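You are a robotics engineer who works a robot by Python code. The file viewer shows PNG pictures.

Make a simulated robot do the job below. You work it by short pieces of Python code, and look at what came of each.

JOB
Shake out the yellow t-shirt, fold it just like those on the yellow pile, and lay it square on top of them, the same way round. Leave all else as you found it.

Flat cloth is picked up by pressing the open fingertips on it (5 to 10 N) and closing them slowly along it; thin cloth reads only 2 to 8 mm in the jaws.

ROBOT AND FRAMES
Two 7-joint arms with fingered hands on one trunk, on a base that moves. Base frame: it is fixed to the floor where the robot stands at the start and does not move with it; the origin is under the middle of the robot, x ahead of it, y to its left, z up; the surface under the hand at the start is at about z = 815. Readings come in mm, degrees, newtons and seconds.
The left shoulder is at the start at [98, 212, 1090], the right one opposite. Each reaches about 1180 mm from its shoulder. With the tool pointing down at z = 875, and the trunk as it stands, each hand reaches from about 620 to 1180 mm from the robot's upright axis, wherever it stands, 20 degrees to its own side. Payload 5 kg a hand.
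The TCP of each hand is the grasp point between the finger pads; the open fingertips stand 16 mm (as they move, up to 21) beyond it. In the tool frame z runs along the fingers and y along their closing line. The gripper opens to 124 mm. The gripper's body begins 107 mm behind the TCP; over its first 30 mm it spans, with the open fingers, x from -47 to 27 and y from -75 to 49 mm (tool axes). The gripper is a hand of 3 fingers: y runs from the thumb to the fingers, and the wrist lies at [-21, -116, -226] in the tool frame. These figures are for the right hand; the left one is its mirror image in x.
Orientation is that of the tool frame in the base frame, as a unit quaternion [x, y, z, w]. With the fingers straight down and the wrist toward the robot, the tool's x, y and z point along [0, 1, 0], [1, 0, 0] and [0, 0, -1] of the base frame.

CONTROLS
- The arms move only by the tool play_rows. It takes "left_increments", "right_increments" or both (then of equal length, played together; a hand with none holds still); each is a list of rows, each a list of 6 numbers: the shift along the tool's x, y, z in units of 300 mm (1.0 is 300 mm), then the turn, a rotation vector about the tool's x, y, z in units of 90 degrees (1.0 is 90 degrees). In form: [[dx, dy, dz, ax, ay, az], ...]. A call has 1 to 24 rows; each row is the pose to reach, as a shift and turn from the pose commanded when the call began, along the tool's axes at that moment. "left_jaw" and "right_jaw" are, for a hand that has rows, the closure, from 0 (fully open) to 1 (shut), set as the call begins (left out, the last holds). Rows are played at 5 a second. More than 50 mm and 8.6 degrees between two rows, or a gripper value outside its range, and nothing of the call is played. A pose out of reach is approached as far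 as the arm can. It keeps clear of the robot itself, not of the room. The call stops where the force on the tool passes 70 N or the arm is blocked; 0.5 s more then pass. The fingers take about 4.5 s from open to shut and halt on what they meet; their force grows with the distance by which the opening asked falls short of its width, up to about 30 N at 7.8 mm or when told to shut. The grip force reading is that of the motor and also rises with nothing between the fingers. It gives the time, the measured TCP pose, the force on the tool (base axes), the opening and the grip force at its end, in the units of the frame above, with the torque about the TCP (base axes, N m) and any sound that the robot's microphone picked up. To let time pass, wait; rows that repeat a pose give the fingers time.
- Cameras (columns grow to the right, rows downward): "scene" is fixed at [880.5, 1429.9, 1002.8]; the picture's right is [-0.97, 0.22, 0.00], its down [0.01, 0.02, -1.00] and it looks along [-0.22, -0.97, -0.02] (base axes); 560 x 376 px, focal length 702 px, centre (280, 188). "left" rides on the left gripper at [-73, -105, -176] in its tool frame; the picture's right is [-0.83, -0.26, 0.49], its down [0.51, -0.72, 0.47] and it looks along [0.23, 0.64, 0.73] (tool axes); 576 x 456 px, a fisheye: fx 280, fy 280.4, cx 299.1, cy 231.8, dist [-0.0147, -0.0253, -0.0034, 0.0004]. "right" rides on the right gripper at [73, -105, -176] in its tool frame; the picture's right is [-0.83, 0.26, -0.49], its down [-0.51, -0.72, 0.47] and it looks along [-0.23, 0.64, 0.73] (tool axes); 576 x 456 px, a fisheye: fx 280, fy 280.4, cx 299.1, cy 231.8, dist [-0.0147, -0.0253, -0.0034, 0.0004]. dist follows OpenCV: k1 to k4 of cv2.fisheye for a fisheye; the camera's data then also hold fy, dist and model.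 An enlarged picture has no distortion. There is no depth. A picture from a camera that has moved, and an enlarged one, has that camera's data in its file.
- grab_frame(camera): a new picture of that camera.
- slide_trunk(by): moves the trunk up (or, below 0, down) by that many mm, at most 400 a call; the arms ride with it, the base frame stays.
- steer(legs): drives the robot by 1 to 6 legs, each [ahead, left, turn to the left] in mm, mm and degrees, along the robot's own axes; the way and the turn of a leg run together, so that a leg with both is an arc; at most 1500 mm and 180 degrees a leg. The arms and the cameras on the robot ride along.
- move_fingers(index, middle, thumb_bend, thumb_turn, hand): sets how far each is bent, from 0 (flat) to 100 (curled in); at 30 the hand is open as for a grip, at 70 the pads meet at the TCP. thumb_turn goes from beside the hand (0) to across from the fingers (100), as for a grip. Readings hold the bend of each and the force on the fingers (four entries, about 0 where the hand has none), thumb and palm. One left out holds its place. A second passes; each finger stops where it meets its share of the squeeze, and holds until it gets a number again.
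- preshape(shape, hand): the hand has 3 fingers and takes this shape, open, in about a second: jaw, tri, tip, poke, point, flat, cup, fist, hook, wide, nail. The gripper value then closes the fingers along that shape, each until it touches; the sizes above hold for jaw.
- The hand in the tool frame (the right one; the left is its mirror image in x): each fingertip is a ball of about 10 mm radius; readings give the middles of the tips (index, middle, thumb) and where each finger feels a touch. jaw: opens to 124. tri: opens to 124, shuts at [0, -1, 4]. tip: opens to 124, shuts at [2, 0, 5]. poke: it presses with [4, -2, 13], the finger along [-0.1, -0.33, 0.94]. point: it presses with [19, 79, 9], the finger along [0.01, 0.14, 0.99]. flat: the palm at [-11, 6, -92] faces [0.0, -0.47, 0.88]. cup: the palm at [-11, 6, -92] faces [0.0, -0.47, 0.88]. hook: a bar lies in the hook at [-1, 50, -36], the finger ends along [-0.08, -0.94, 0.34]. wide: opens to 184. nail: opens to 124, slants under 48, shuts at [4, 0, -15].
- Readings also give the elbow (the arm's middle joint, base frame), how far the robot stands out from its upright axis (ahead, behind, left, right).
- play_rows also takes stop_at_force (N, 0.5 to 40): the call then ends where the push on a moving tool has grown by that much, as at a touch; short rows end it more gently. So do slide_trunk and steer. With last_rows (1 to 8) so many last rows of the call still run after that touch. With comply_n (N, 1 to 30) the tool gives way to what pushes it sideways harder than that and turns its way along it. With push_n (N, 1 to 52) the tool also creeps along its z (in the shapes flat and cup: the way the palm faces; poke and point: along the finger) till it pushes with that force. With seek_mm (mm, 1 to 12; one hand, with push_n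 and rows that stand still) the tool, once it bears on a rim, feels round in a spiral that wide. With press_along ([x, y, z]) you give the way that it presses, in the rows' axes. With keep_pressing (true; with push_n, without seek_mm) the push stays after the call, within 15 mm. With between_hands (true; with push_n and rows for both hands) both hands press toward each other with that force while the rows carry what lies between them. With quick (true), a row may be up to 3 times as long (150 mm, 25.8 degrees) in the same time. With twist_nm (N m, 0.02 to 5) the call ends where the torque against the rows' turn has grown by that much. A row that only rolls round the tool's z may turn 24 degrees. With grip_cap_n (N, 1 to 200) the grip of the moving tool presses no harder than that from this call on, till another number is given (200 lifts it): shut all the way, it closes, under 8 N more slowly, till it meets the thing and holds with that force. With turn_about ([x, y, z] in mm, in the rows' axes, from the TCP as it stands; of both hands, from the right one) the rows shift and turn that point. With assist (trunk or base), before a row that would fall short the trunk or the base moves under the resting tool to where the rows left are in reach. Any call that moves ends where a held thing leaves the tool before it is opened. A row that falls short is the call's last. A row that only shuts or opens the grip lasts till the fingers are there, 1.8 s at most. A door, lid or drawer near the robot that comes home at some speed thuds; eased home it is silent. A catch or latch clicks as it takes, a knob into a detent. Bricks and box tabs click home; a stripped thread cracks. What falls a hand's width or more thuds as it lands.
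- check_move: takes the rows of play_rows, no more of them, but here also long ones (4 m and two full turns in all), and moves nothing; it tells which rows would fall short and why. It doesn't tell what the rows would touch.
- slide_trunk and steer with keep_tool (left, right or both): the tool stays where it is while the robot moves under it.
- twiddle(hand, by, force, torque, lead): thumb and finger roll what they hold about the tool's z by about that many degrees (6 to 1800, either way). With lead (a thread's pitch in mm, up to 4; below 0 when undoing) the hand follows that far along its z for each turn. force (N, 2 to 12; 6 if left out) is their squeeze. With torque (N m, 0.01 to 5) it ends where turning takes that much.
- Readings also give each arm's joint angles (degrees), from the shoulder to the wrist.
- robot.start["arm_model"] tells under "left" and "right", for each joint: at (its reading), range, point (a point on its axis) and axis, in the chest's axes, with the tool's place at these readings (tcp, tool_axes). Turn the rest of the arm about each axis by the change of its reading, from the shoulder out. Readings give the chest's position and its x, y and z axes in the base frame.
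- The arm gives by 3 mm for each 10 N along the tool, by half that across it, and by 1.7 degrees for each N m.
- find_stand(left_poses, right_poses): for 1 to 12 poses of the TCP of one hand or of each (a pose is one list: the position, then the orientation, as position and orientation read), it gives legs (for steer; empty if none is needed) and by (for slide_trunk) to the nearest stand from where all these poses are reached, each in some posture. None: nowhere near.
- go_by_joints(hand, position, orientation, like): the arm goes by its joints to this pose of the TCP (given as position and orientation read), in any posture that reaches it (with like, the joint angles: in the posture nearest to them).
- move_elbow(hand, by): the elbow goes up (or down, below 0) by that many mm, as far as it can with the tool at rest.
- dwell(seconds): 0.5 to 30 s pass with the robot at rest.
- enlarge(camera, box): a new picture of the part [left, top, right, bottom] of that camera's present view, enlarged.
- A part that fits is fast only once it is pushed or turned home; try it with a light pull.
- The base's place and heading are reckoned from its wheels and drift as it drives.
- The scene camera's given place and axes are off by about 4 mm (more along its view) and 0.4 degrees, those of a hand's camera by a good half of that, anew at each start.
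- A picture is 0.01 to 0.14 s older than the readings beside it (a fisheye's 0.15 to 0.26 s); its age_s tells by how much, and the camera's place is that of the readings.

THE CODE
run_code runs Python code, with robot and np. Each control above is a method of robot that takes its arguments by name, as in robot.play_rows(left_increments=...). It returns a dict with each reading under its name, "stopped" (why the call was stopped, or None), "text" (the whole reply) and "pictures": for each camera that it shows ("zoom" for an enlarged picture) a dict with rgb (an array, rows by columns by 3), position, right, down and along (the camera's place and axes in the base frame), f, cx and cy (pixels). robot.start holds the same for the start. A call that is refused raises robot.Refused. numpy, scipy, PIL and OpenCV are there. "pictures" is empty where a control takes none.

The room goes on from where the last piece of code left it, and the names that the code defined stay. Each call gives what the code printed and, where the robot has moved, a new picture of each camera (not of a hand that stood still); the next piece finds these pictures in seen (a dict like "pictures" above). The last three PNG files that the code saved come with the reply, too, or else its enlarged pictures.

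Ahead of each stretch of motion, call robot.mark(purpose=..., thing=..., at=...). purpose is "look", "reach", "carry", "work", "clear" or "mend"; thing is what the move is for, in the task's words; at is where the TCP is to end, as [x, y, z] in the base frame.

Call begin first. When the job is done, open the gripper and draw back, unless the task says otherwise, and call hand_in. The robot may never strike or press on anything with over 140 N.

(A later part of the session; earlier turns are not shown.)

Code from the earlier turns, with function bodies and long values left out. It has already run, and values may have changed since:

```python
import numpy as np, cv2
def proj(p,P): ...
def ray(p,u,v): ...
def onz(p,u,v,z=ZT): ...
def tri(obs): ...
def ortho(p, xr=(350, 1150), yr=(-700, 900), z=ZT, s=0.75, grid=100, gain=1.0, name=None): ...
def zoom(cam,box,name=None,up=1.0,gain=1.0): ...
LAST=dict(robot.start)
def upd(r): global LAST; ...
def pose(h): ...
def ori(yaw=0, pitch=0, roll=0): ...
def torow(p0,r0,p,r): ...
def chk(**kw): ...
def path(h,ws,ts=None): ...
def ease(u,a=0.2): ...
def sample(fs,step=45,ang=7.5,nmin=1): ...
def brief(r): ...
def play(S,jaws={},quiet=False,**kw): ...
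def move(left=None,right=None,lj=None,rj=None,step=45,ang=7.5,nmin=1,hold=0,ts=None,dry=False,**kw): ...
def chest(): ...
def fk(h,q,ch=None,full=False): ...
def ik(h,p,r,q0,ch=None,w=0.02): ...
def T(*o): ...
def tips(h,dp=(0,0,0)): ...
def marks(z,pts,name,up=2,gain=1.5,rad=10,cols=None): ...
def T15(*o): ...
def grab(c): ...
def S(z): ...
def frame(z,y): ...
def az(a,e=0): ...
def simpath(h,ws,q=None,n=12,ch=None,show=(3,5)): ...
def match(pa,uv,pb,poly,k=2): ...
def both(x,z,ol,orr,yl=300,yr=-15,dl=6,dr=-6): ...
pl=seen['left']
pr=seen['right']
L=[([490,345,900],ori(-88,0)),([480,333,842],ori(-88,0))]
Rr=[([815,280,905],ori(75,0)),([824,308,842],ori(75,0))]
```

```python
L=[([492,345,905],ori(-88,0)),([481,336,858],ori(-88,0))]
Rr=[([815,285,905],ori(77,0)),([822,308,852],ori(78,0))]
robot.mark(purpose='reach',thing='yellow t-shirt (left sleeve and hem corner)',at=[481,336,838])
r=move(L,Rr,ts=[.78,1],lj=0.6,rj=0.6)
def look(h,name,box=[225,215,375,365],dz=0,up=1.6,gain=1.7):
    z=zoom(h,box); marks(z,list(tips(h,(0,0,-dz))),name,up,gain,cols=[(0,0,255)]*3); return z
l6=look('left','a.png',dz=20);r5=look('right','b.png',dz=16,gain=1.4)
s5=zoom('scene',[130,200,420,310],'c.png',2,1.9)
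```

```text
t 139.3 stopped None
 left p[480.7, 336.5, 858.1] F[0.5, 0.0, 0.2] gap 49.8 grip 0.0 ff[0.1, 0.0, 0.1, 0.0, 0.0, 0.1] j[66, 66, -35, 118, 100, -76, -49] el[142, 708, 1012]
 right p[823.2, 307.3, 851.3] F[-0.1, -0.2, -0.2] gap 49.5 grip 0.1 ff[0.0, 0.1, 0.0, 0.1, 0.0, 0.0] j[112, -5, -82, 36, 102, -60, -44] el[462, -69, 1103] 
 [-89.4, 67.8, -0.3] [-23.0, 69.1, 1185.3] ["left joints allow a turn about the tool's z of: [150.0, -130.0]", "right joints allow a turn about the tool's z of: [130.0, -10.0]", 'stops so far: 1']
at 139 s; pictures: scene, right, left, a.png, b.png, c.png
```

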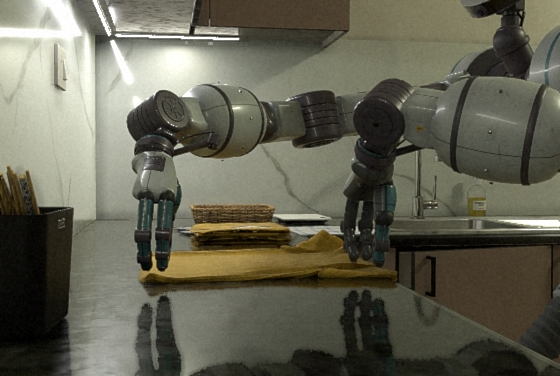

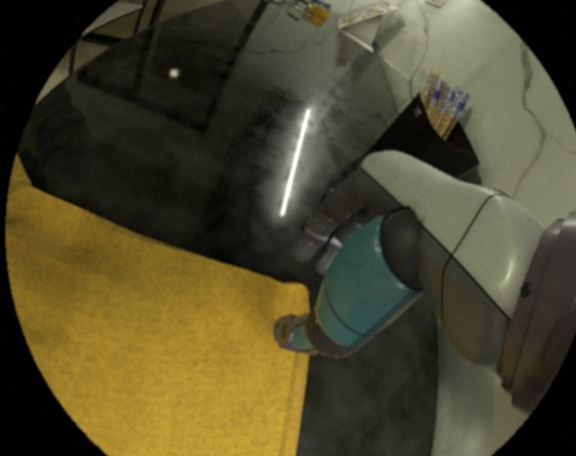

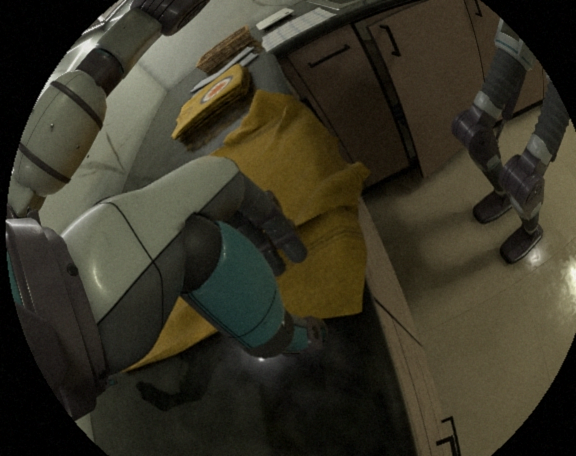

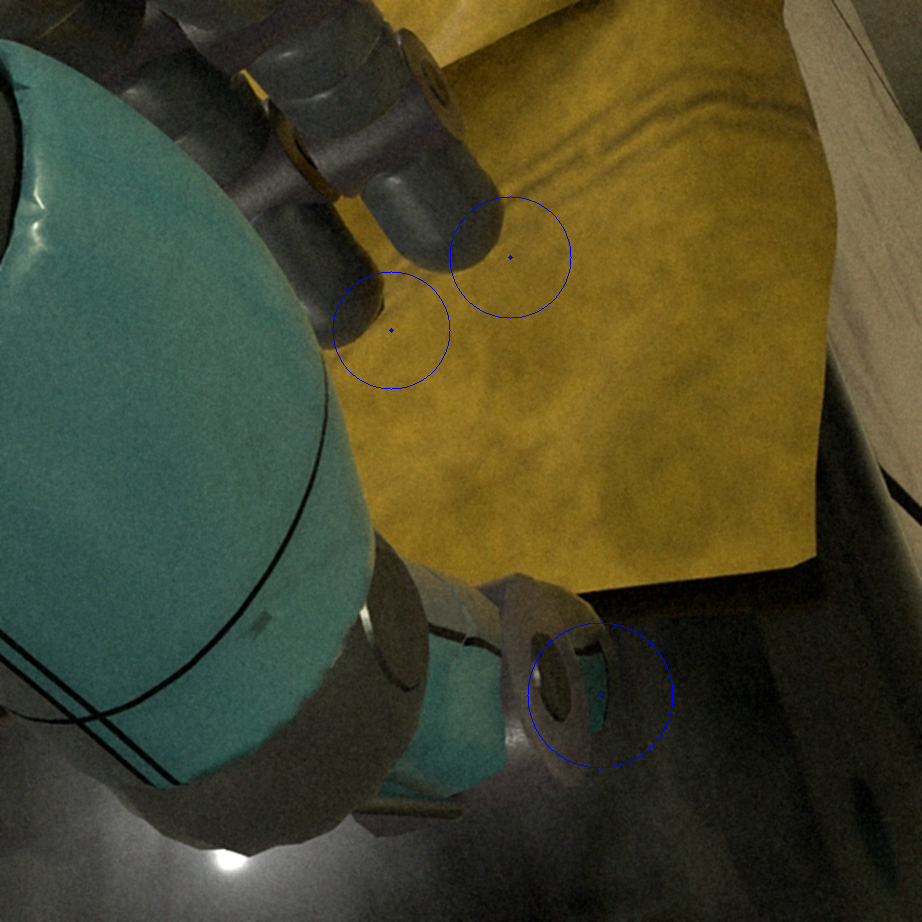

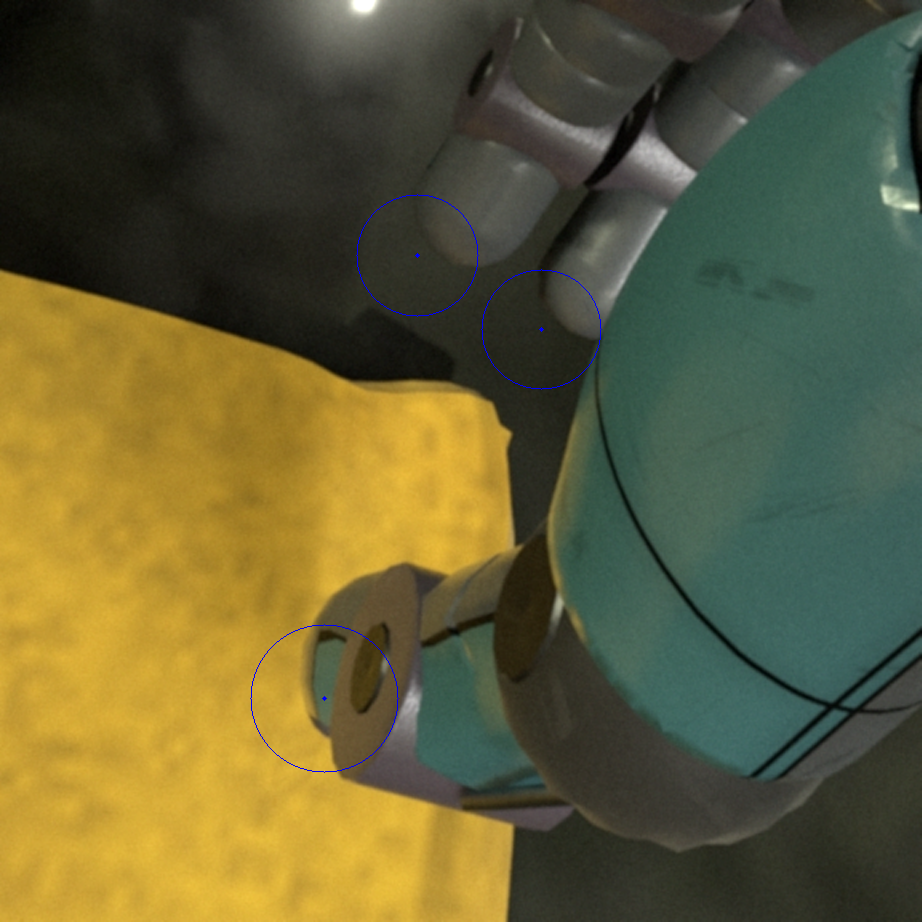

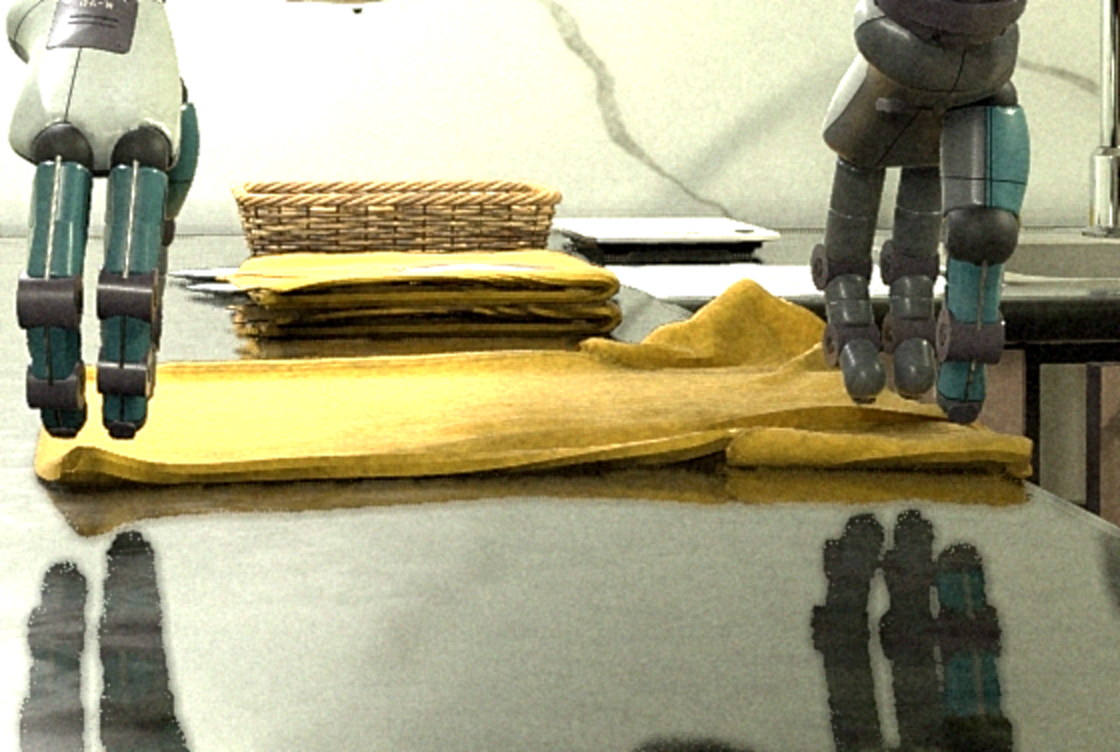

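```python
ol,orr=ori(-88,0),ori(78,0)
r=move([([479,336,842],ol)],[([815,306,838],orr)],step=8,quiet=True)
def press(hands,n=3,F=7,jaw=None,shift={}):
    a={}
    for h in hands:
        p,o=pose(h); s=np.array(shift.get(h,[0,0,0]),float)
        a[h+'_increments']=[list(o.inv().apply(s*min(1,(i+1)/max(1,n-2)))/300)+[0,0,0] for i in range(n)]
        if jaw is not None: a[h+'_jaw']=jaw
    r=upd(robot.play_rows(push_n=F,**a));brief(r);print(LAST['left_fingertips'],LAST['right_fingertips']);return r
r=press(['left','right'],n=3)
r=press(['left','right'],n=11,jaw=1.0,shift={'right':[-2,-10,0],'left':[0,-3,0]})
l6=zoom('left',[235,225,365,355],'a.png',1.5,1.9);r5=zoom('right',[235,225,365,355],'b.png',1.5,1.4)
s5=zoom('scene',[130,200,420,310],'c.png',2,1.9)
```

```text
t 141.4 stopped None
 left p[479.5, 335.5, 836.6] F[0.7, 0.3, 3.3] gap 49.8 grip 0.1 ff[0.1, 0.1, 0.0, 0.0, 0.0, 0.0] j[64, 65, -36, 117, 99, -74, -50] el[139, 706, 1005]
 right p[814.6, 305.7, 829.0] F[-0.2, 0.2, 0.0] gap 49.5 grip 0.1 ff[0.1, 0.0, 0.1, 0.0, 0.0, 0.0] j[110, -3, -82, 39, 101, -58, -44] el[461, -81, 1087] 
 [-89.4, 67.8, -0.3] [-23.3, 69.0, 1185.4] ["left joints allow a turn about the tool's z of: [150.0, -130.0]", "right joints allow a turn about the tool's z of: [130.0, -10.0]", 'stops so far: 1']
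[[-8.8, 34.7, 4.7], [15.5, 34.3, 5.3], [0.1, -35.6, 4.1]] [[8.4, 34.9, 5.1], [-16.5, 34.8, 5.7], [0.0, -35.4, 5.0]]
t 144.1 stopped None
 left p[478.4, 332.4, 835.9] F[-0.7, 0.3, 5.6] gap 0.0 grip 29.7 ff[0.1, 0.1, 0.0, 0.0, 0.1, 0.0] j[64, 65, -36, 117, 99, -74, -50] el[140, 705, 1003]
 right p[812.1, 296.3, 827.8] F[-1.8, -1.3, 6.3] gap 0.0 grip 29.9 ff[0.1, 0.0, 0.1, 0.0, 0.1, 0.0] j[110, -2, -82, 41, 101, -58, -43] el[462, -94, 1085] 
 [-89.4, 67.8, -0.3] [-24.4, 68.7, 1185.3] ["left joints allow a turn about the tool's z of: [150.0, -130.0]", "right joints allow a turn about the tool's z of: [130.0, -10.0]", 'stops so far: 1']
[[-6.2, 7.0, 5.2], [16.3, 3.9, 3.5], [1.1, -13.3, 3.9]] [[8.9, 1.4, 4.8], [-15.6, 4.2, 4.0], [-1.2, -12.4, 4.0]]
at 145 s; pictures: scene, right, left, a.png, b.png, c.png
```

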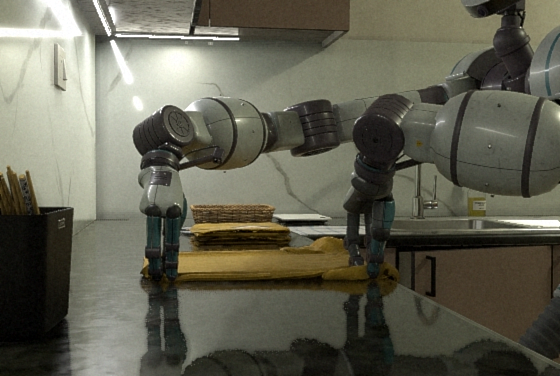

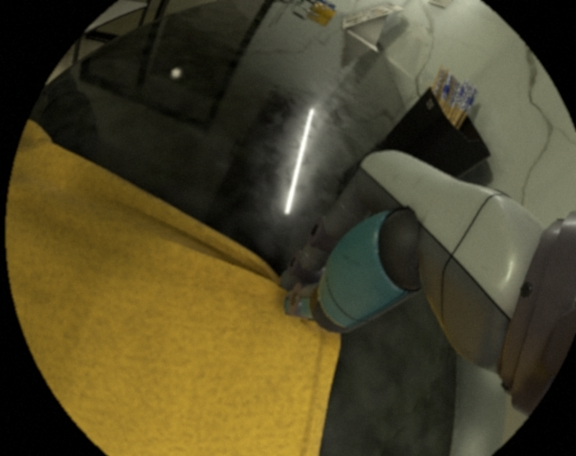

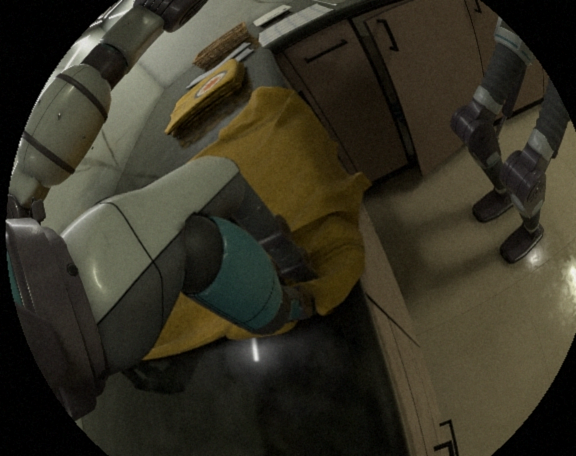

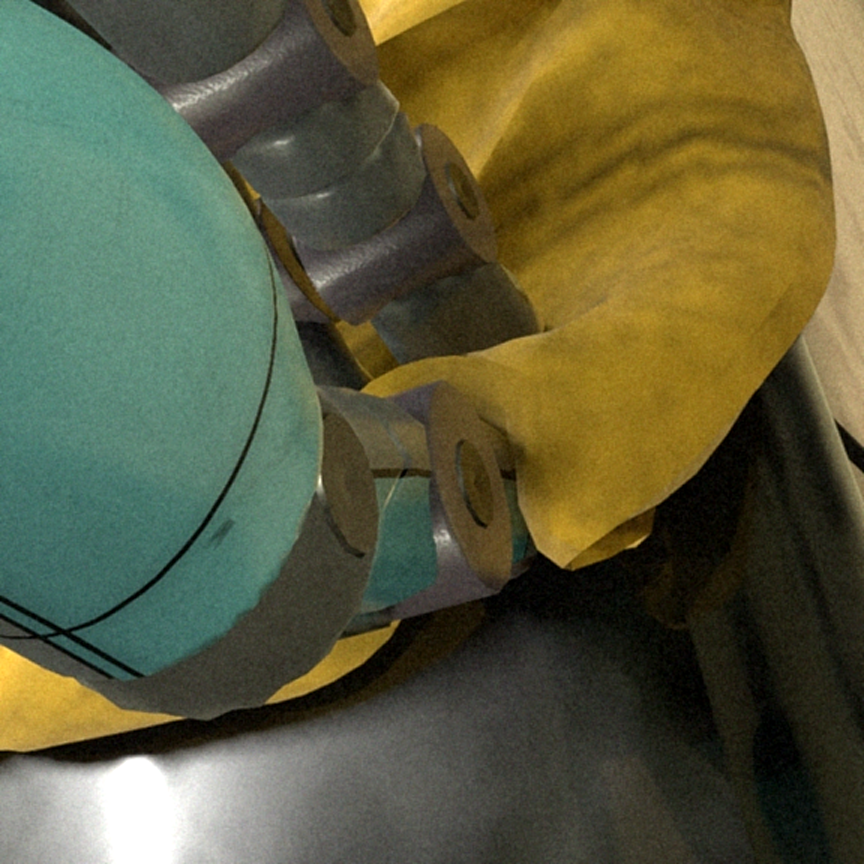

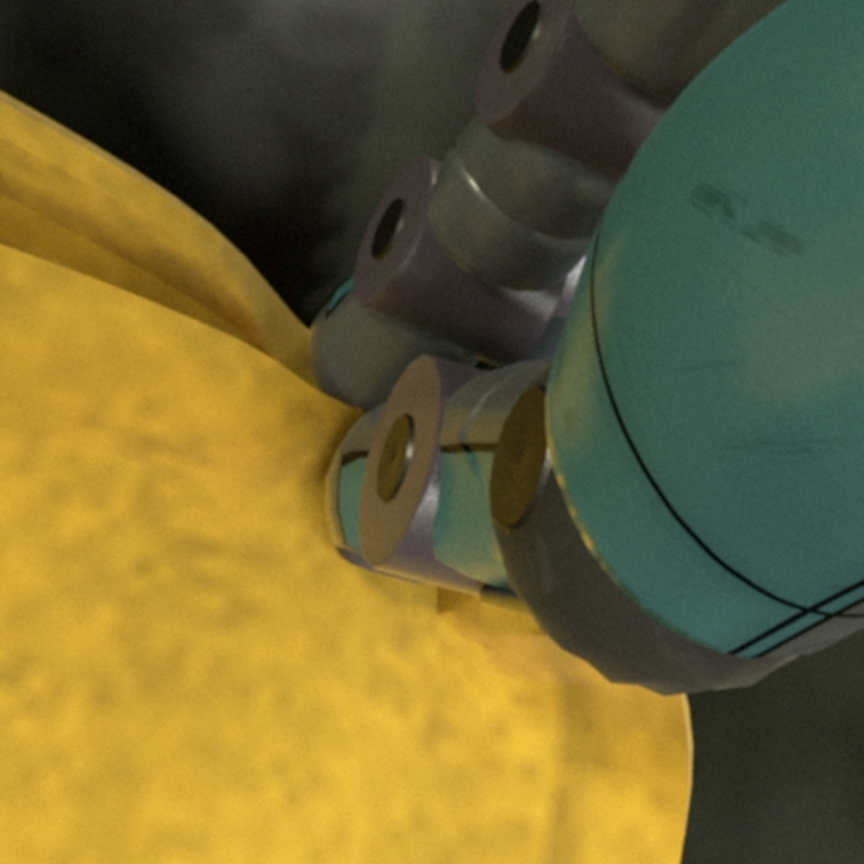

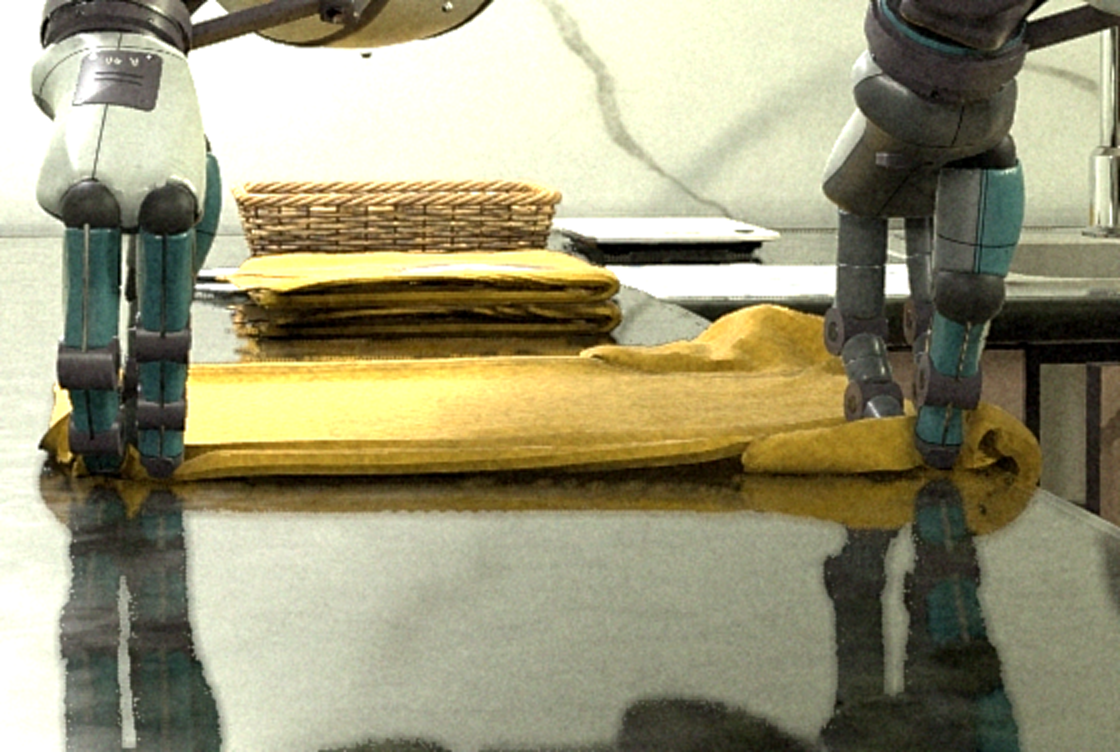

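```python
L=[([479,305,885],ori(-88,0)),([479,240,910],ori(-88,-8)),([479,180,888],ori(-88,-16)),([479,150,860],ori(-88,-22))]
Rr=[([812,284,860],ori(78,0)),([812,250,875],ori(80,6)),([812,218,864],ori(82,12)),([812,200,848],ori(84,16))]
ts=[.25,.55,.82,1]
move(L,Rr,ts=ts,dry=True)
robot.mark(purpose='work',thing='yellow t-shirt (fold the left side in)',at=[479,150,860])
r=move(L,Rr,ts=ts,step=22)
l6=zoom('left',[0,130,110,340],'a.png',2,1.9);r5=zoom('right',[0,130,110,340],'b.png',2,1.4)
s5=zoom('scene',[130,200,420,310],'c.png',2,1.9)
```

```text
7 rows: every row is in reach
left fingertips at the last pose, as now bent (base frame): [[471.0, 147.0, 851.0], [496.0, 150.0, 852.0], [479.0, 164.0, 858.0]]
right fingertips at the last pose, as now bent (base frame): [[804.0, 204.0, 840.0], [828.0, 203.0, 841.0], [813.0, 190.0, 837.0]]
t 148.6 stopped None
 left p[479.1, 150.5, 857.6] F[0.5, -0.1, -0.2] gap 0.0 grip 30.1 ff[0.0, 0.0, 0.1, 0.0, 0.0, 0.1] j[86, 38, -56, 120, 75, -97, -17] el[325, 555, 962]
 right p[812.9, 200.3, 843.9] F[-0.3, 0.0, 0.0] gap 0.0 grip 30.1 ff[0.0, 0.0, 0.0, 0.0, 0.1, 0.0] j[103, 13, -70, 54, 109, -57, -59] el[445, -219, 1033] 
 [-89.4, 67.8, -0.3] [-23.3, 69.1, 1185.6] ["left joints allow a turn about the tool's z of: [170.0, -160.0]", "right joints allow a turn about the tool's z of: [190.0, -30.0]", 'stops so far: 1']
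at 150 s; pictures: scene, right, left, a.png, b.png, c.png
```

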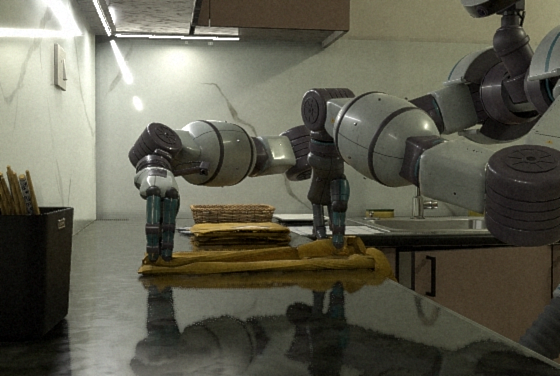

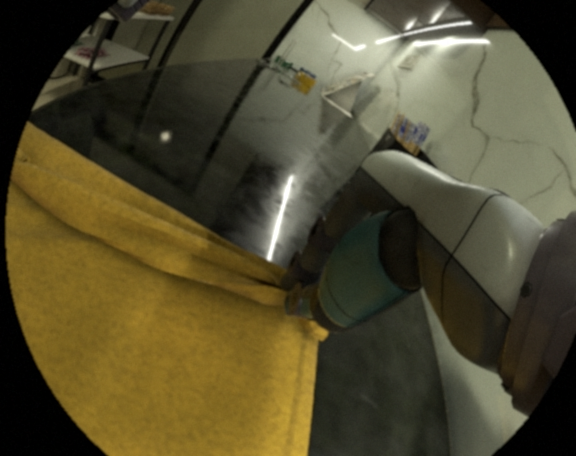

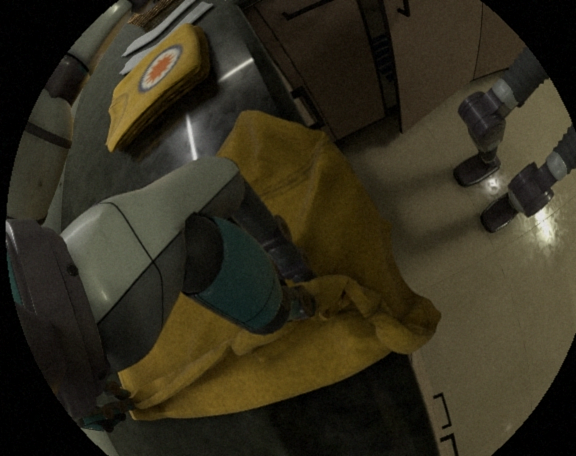

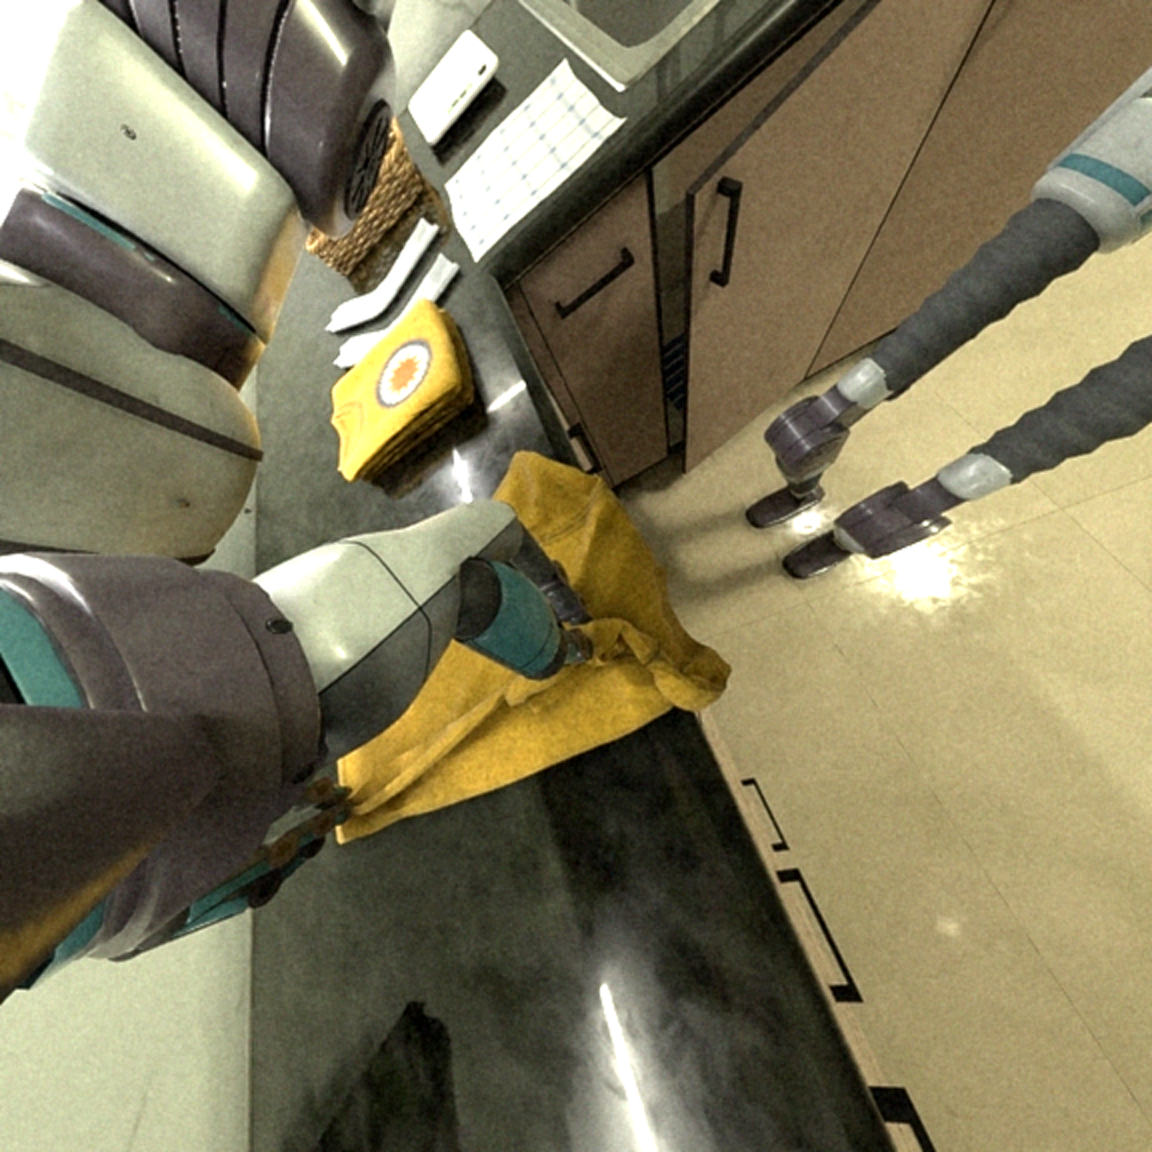

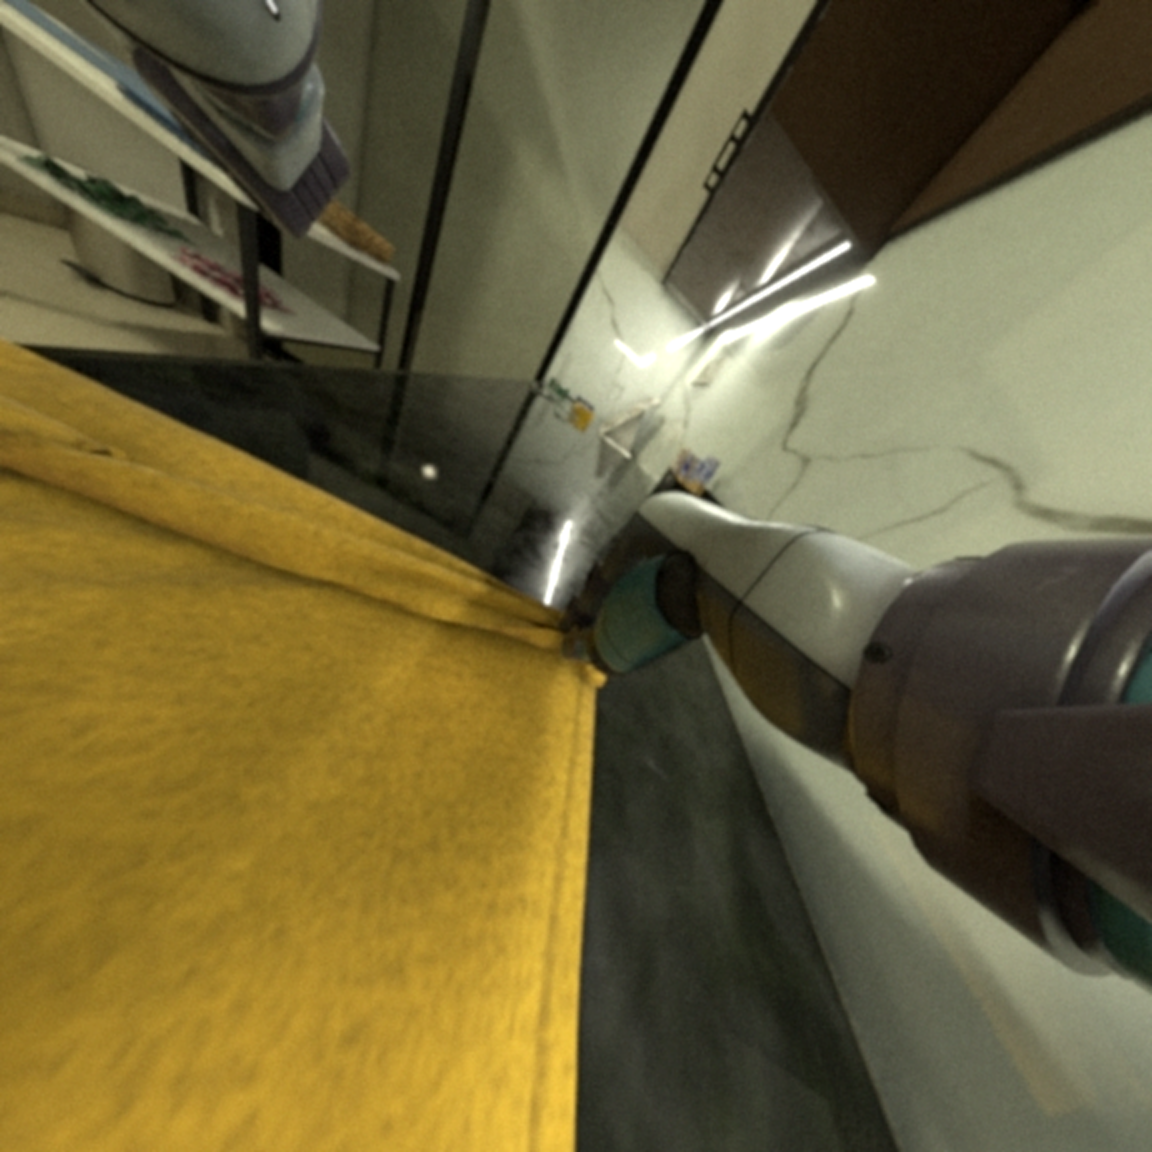

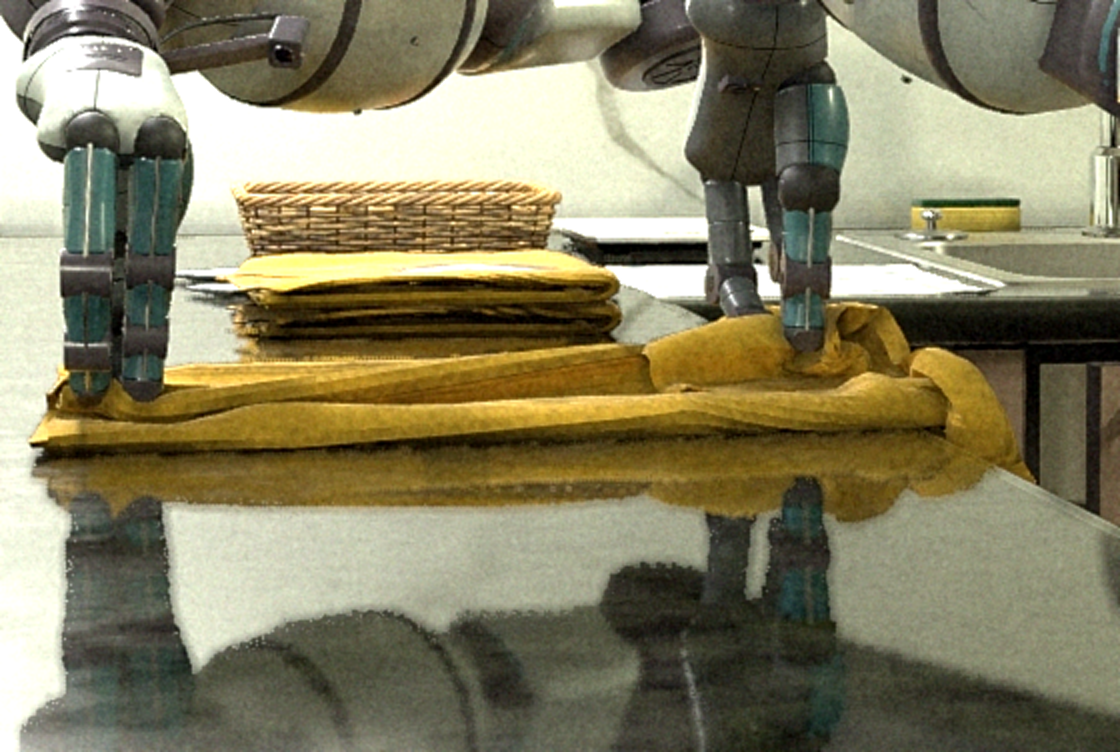

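```python
ortho(seen['left'],xr=(330,930),yr=(-150,350),z=826,s=1.8,grid=50,name='a.png',gain=2.0)
ortho(seen['right'],xr=(330,930),yr=(-150,350),z=826,s=1.8,grid=50,name='b.png',gain=1.5)
l6=zoom('left',[215,240,450,380],'c.png',2,2.2)
```

```text
at 150 s; pictures: a.png, b.png, c.png
```

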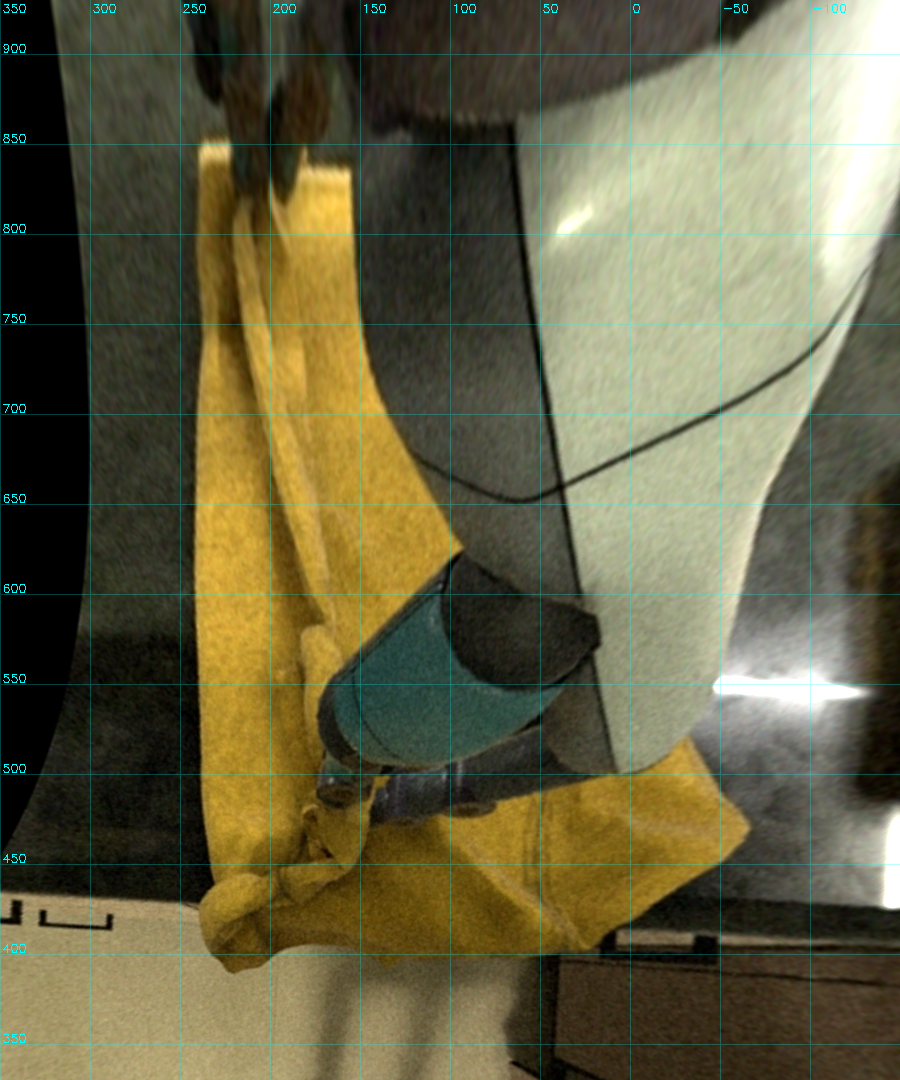

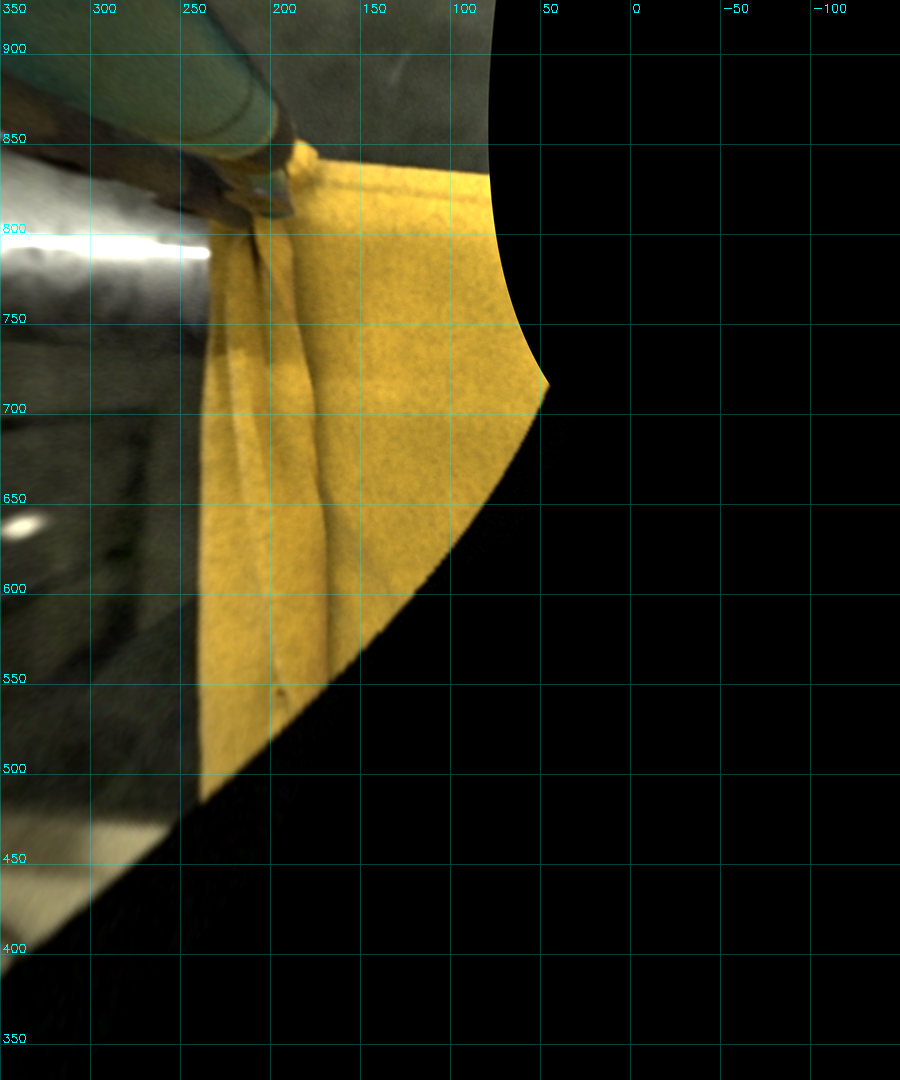

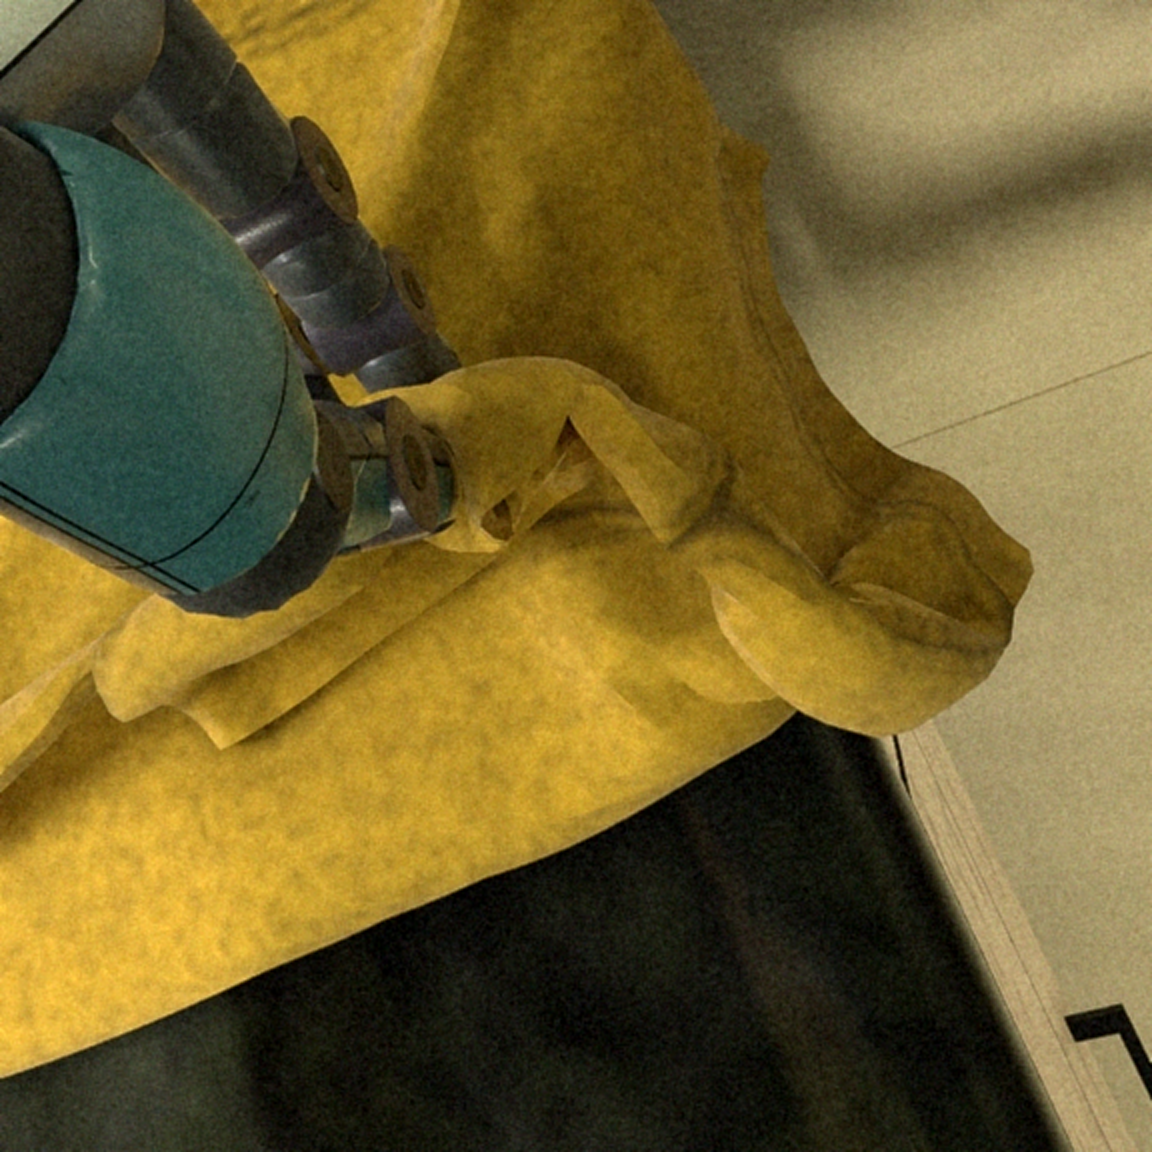

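```python
for n,uv in dict(pkL=(1030,560),pkR=(768,158),pkRbase=(722,135),pkLbase=(870,505)).items():
    print(n,[np.round(onz(l6,uv[0]/2,uv[1]/2,z)).tolist() for z in (785,805,825)])
s7=zoom('scene',[320,225,410,295],'a.png',2,2.0)
l8=zoom('left',[215,100,420,300],'b.png',2,2.0)
_=ortho(l8,xr=(370,600),yr=(-100,260),z=822,s=3,grid=20,name='c.png',gain=2.0)
```

```text
pkL [[387.0, 229.0, 785.0], [388.0, 225.0, 805.0], [389.0, 222.0, 825.0]]
pkR [[391.0, 128.0, 785.0], [392.0, 132.0, 805.0], [393.0, 136.0, 825.0]]
pkRbase [[397.0, 118.0, 785.0], [398.0, 123.0, 805.0], [398.0, 127.0, 825.0]]
pkLbase [[409.0, 207.0, 785.0], [409.0, 205.0, 805.0], [409.0, 203.0, 825.0]]
at 150 s; pictures: a.png, b.png, c.png
```

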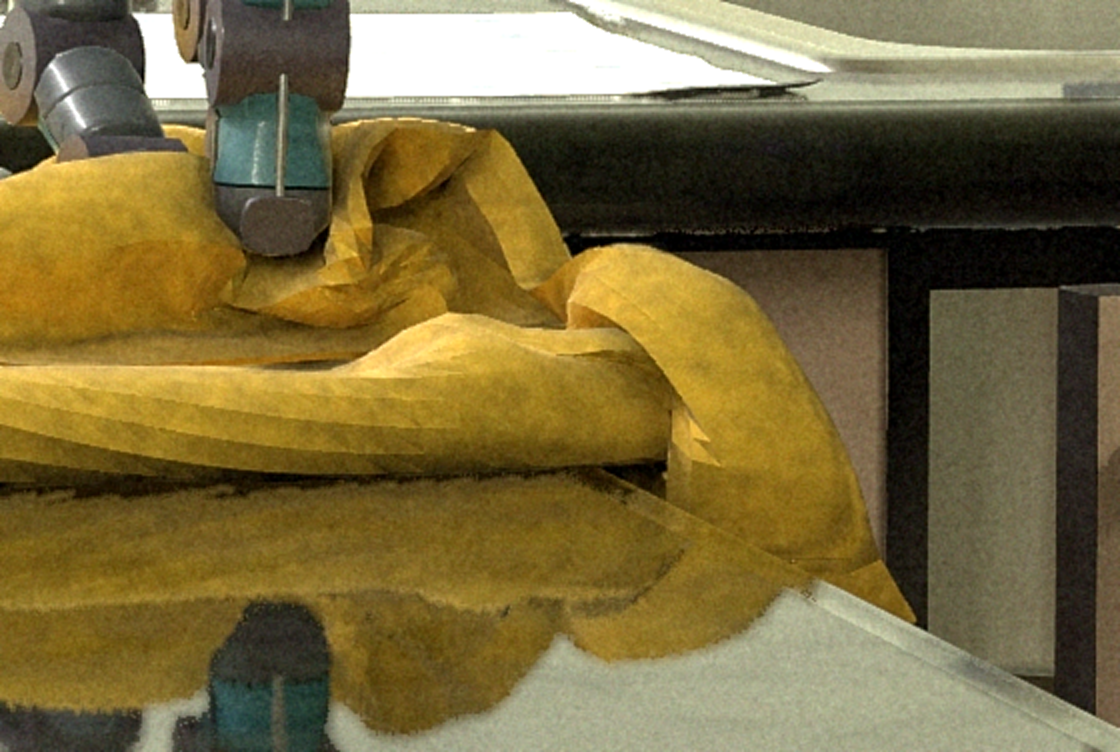

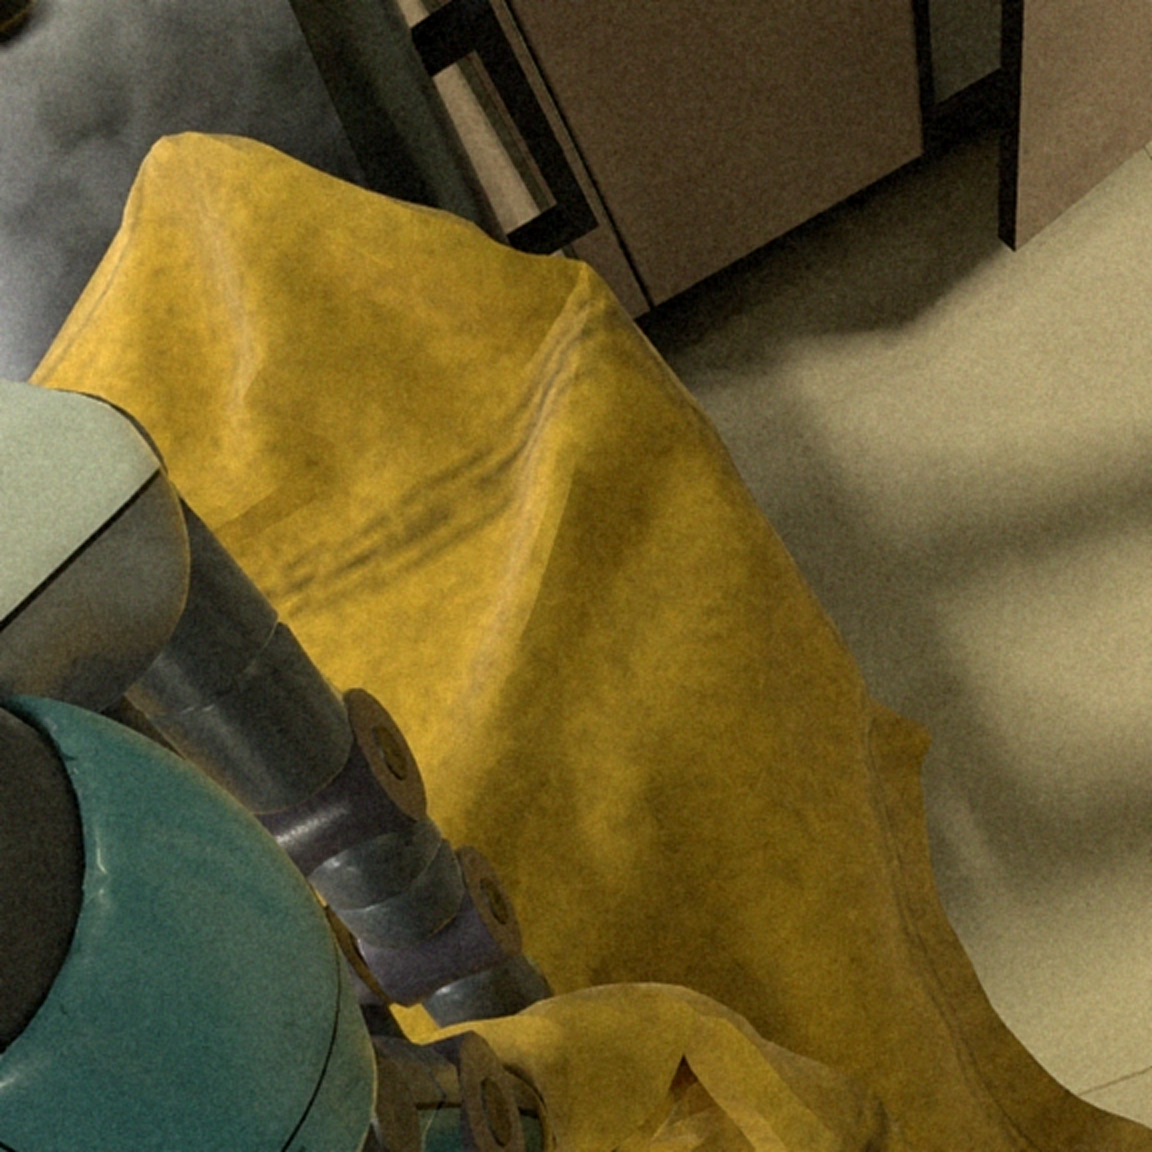

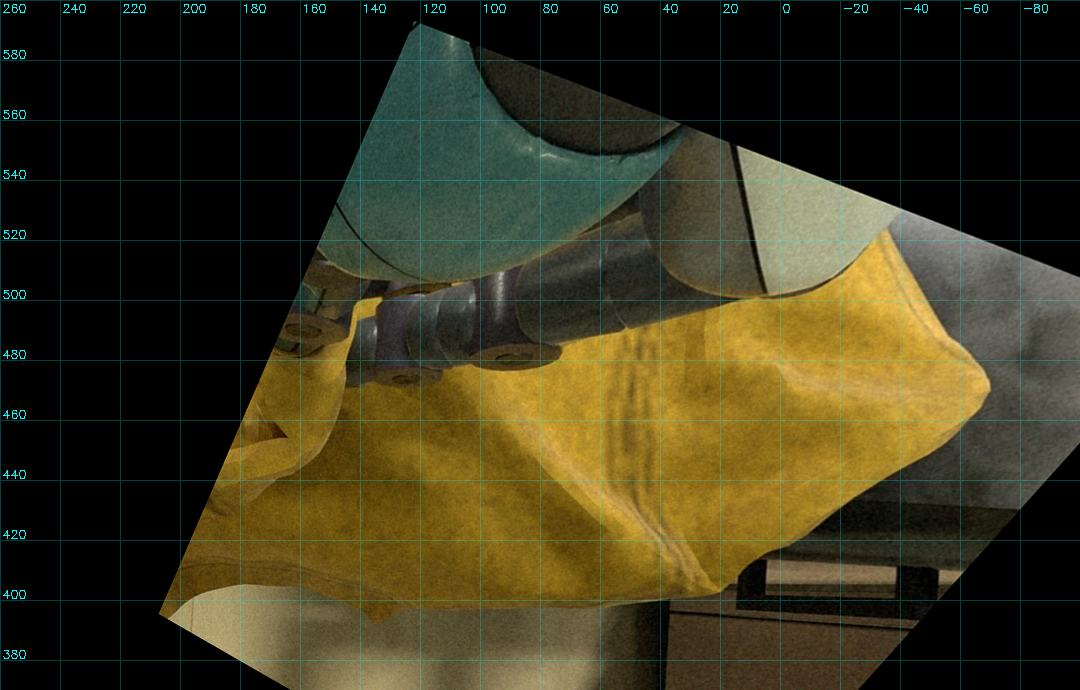

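```python
L=[([479,200,895],ori(-88,-15)),([479,248,890],ori(-88,-12)),([479,225,872],ori(-88,-22)),([479,203,858],ori(-88,-28))]
r=move(L,step=18,ts=[.35,.62,.82,1])
ortho(grab('left'),xr=(330,930),yr=(-150,350),z=826,s=1.8,grid=50,name='a.png',gain=2.0)
l6=zoom('left',[215,220,450,380],'c.png',1.6,2.2)
s7=zoom('scene',[130,200,420,310],'b.png',2,1.9)
```

```text
t 153.9 stopped None
 left p[480.2, 202.9, 858.0] F[0.6, 0.0, -0.4] gap 0.0 grip 30.0 ff[0.1, 0.0, 0.1, 0.1, 0.0, 0.1] j[86, 42, -56, 121, 74, -102, -19] el[314, 576, 973]
 right p[813.0, 200.3, 843.9] F[-0.2, 0.1, -0.3] gap 0.0 grip 30.0 ff[0.0, 0.0, 0.1, 0.1, 0.0, 0.0] j[103, 13, -70, 54, 109, -57, -59] el[446, -218, 1033] 
 [-89.4, 67.8, -0.3] [-23.1, 68.9, 1185.5] ["left joints allow a turn about the tool's z of: [170.0, -160.0]", 'stops so far: 1']
at 154 s; pictures: scene, left, a.png, c.png, b.png
```

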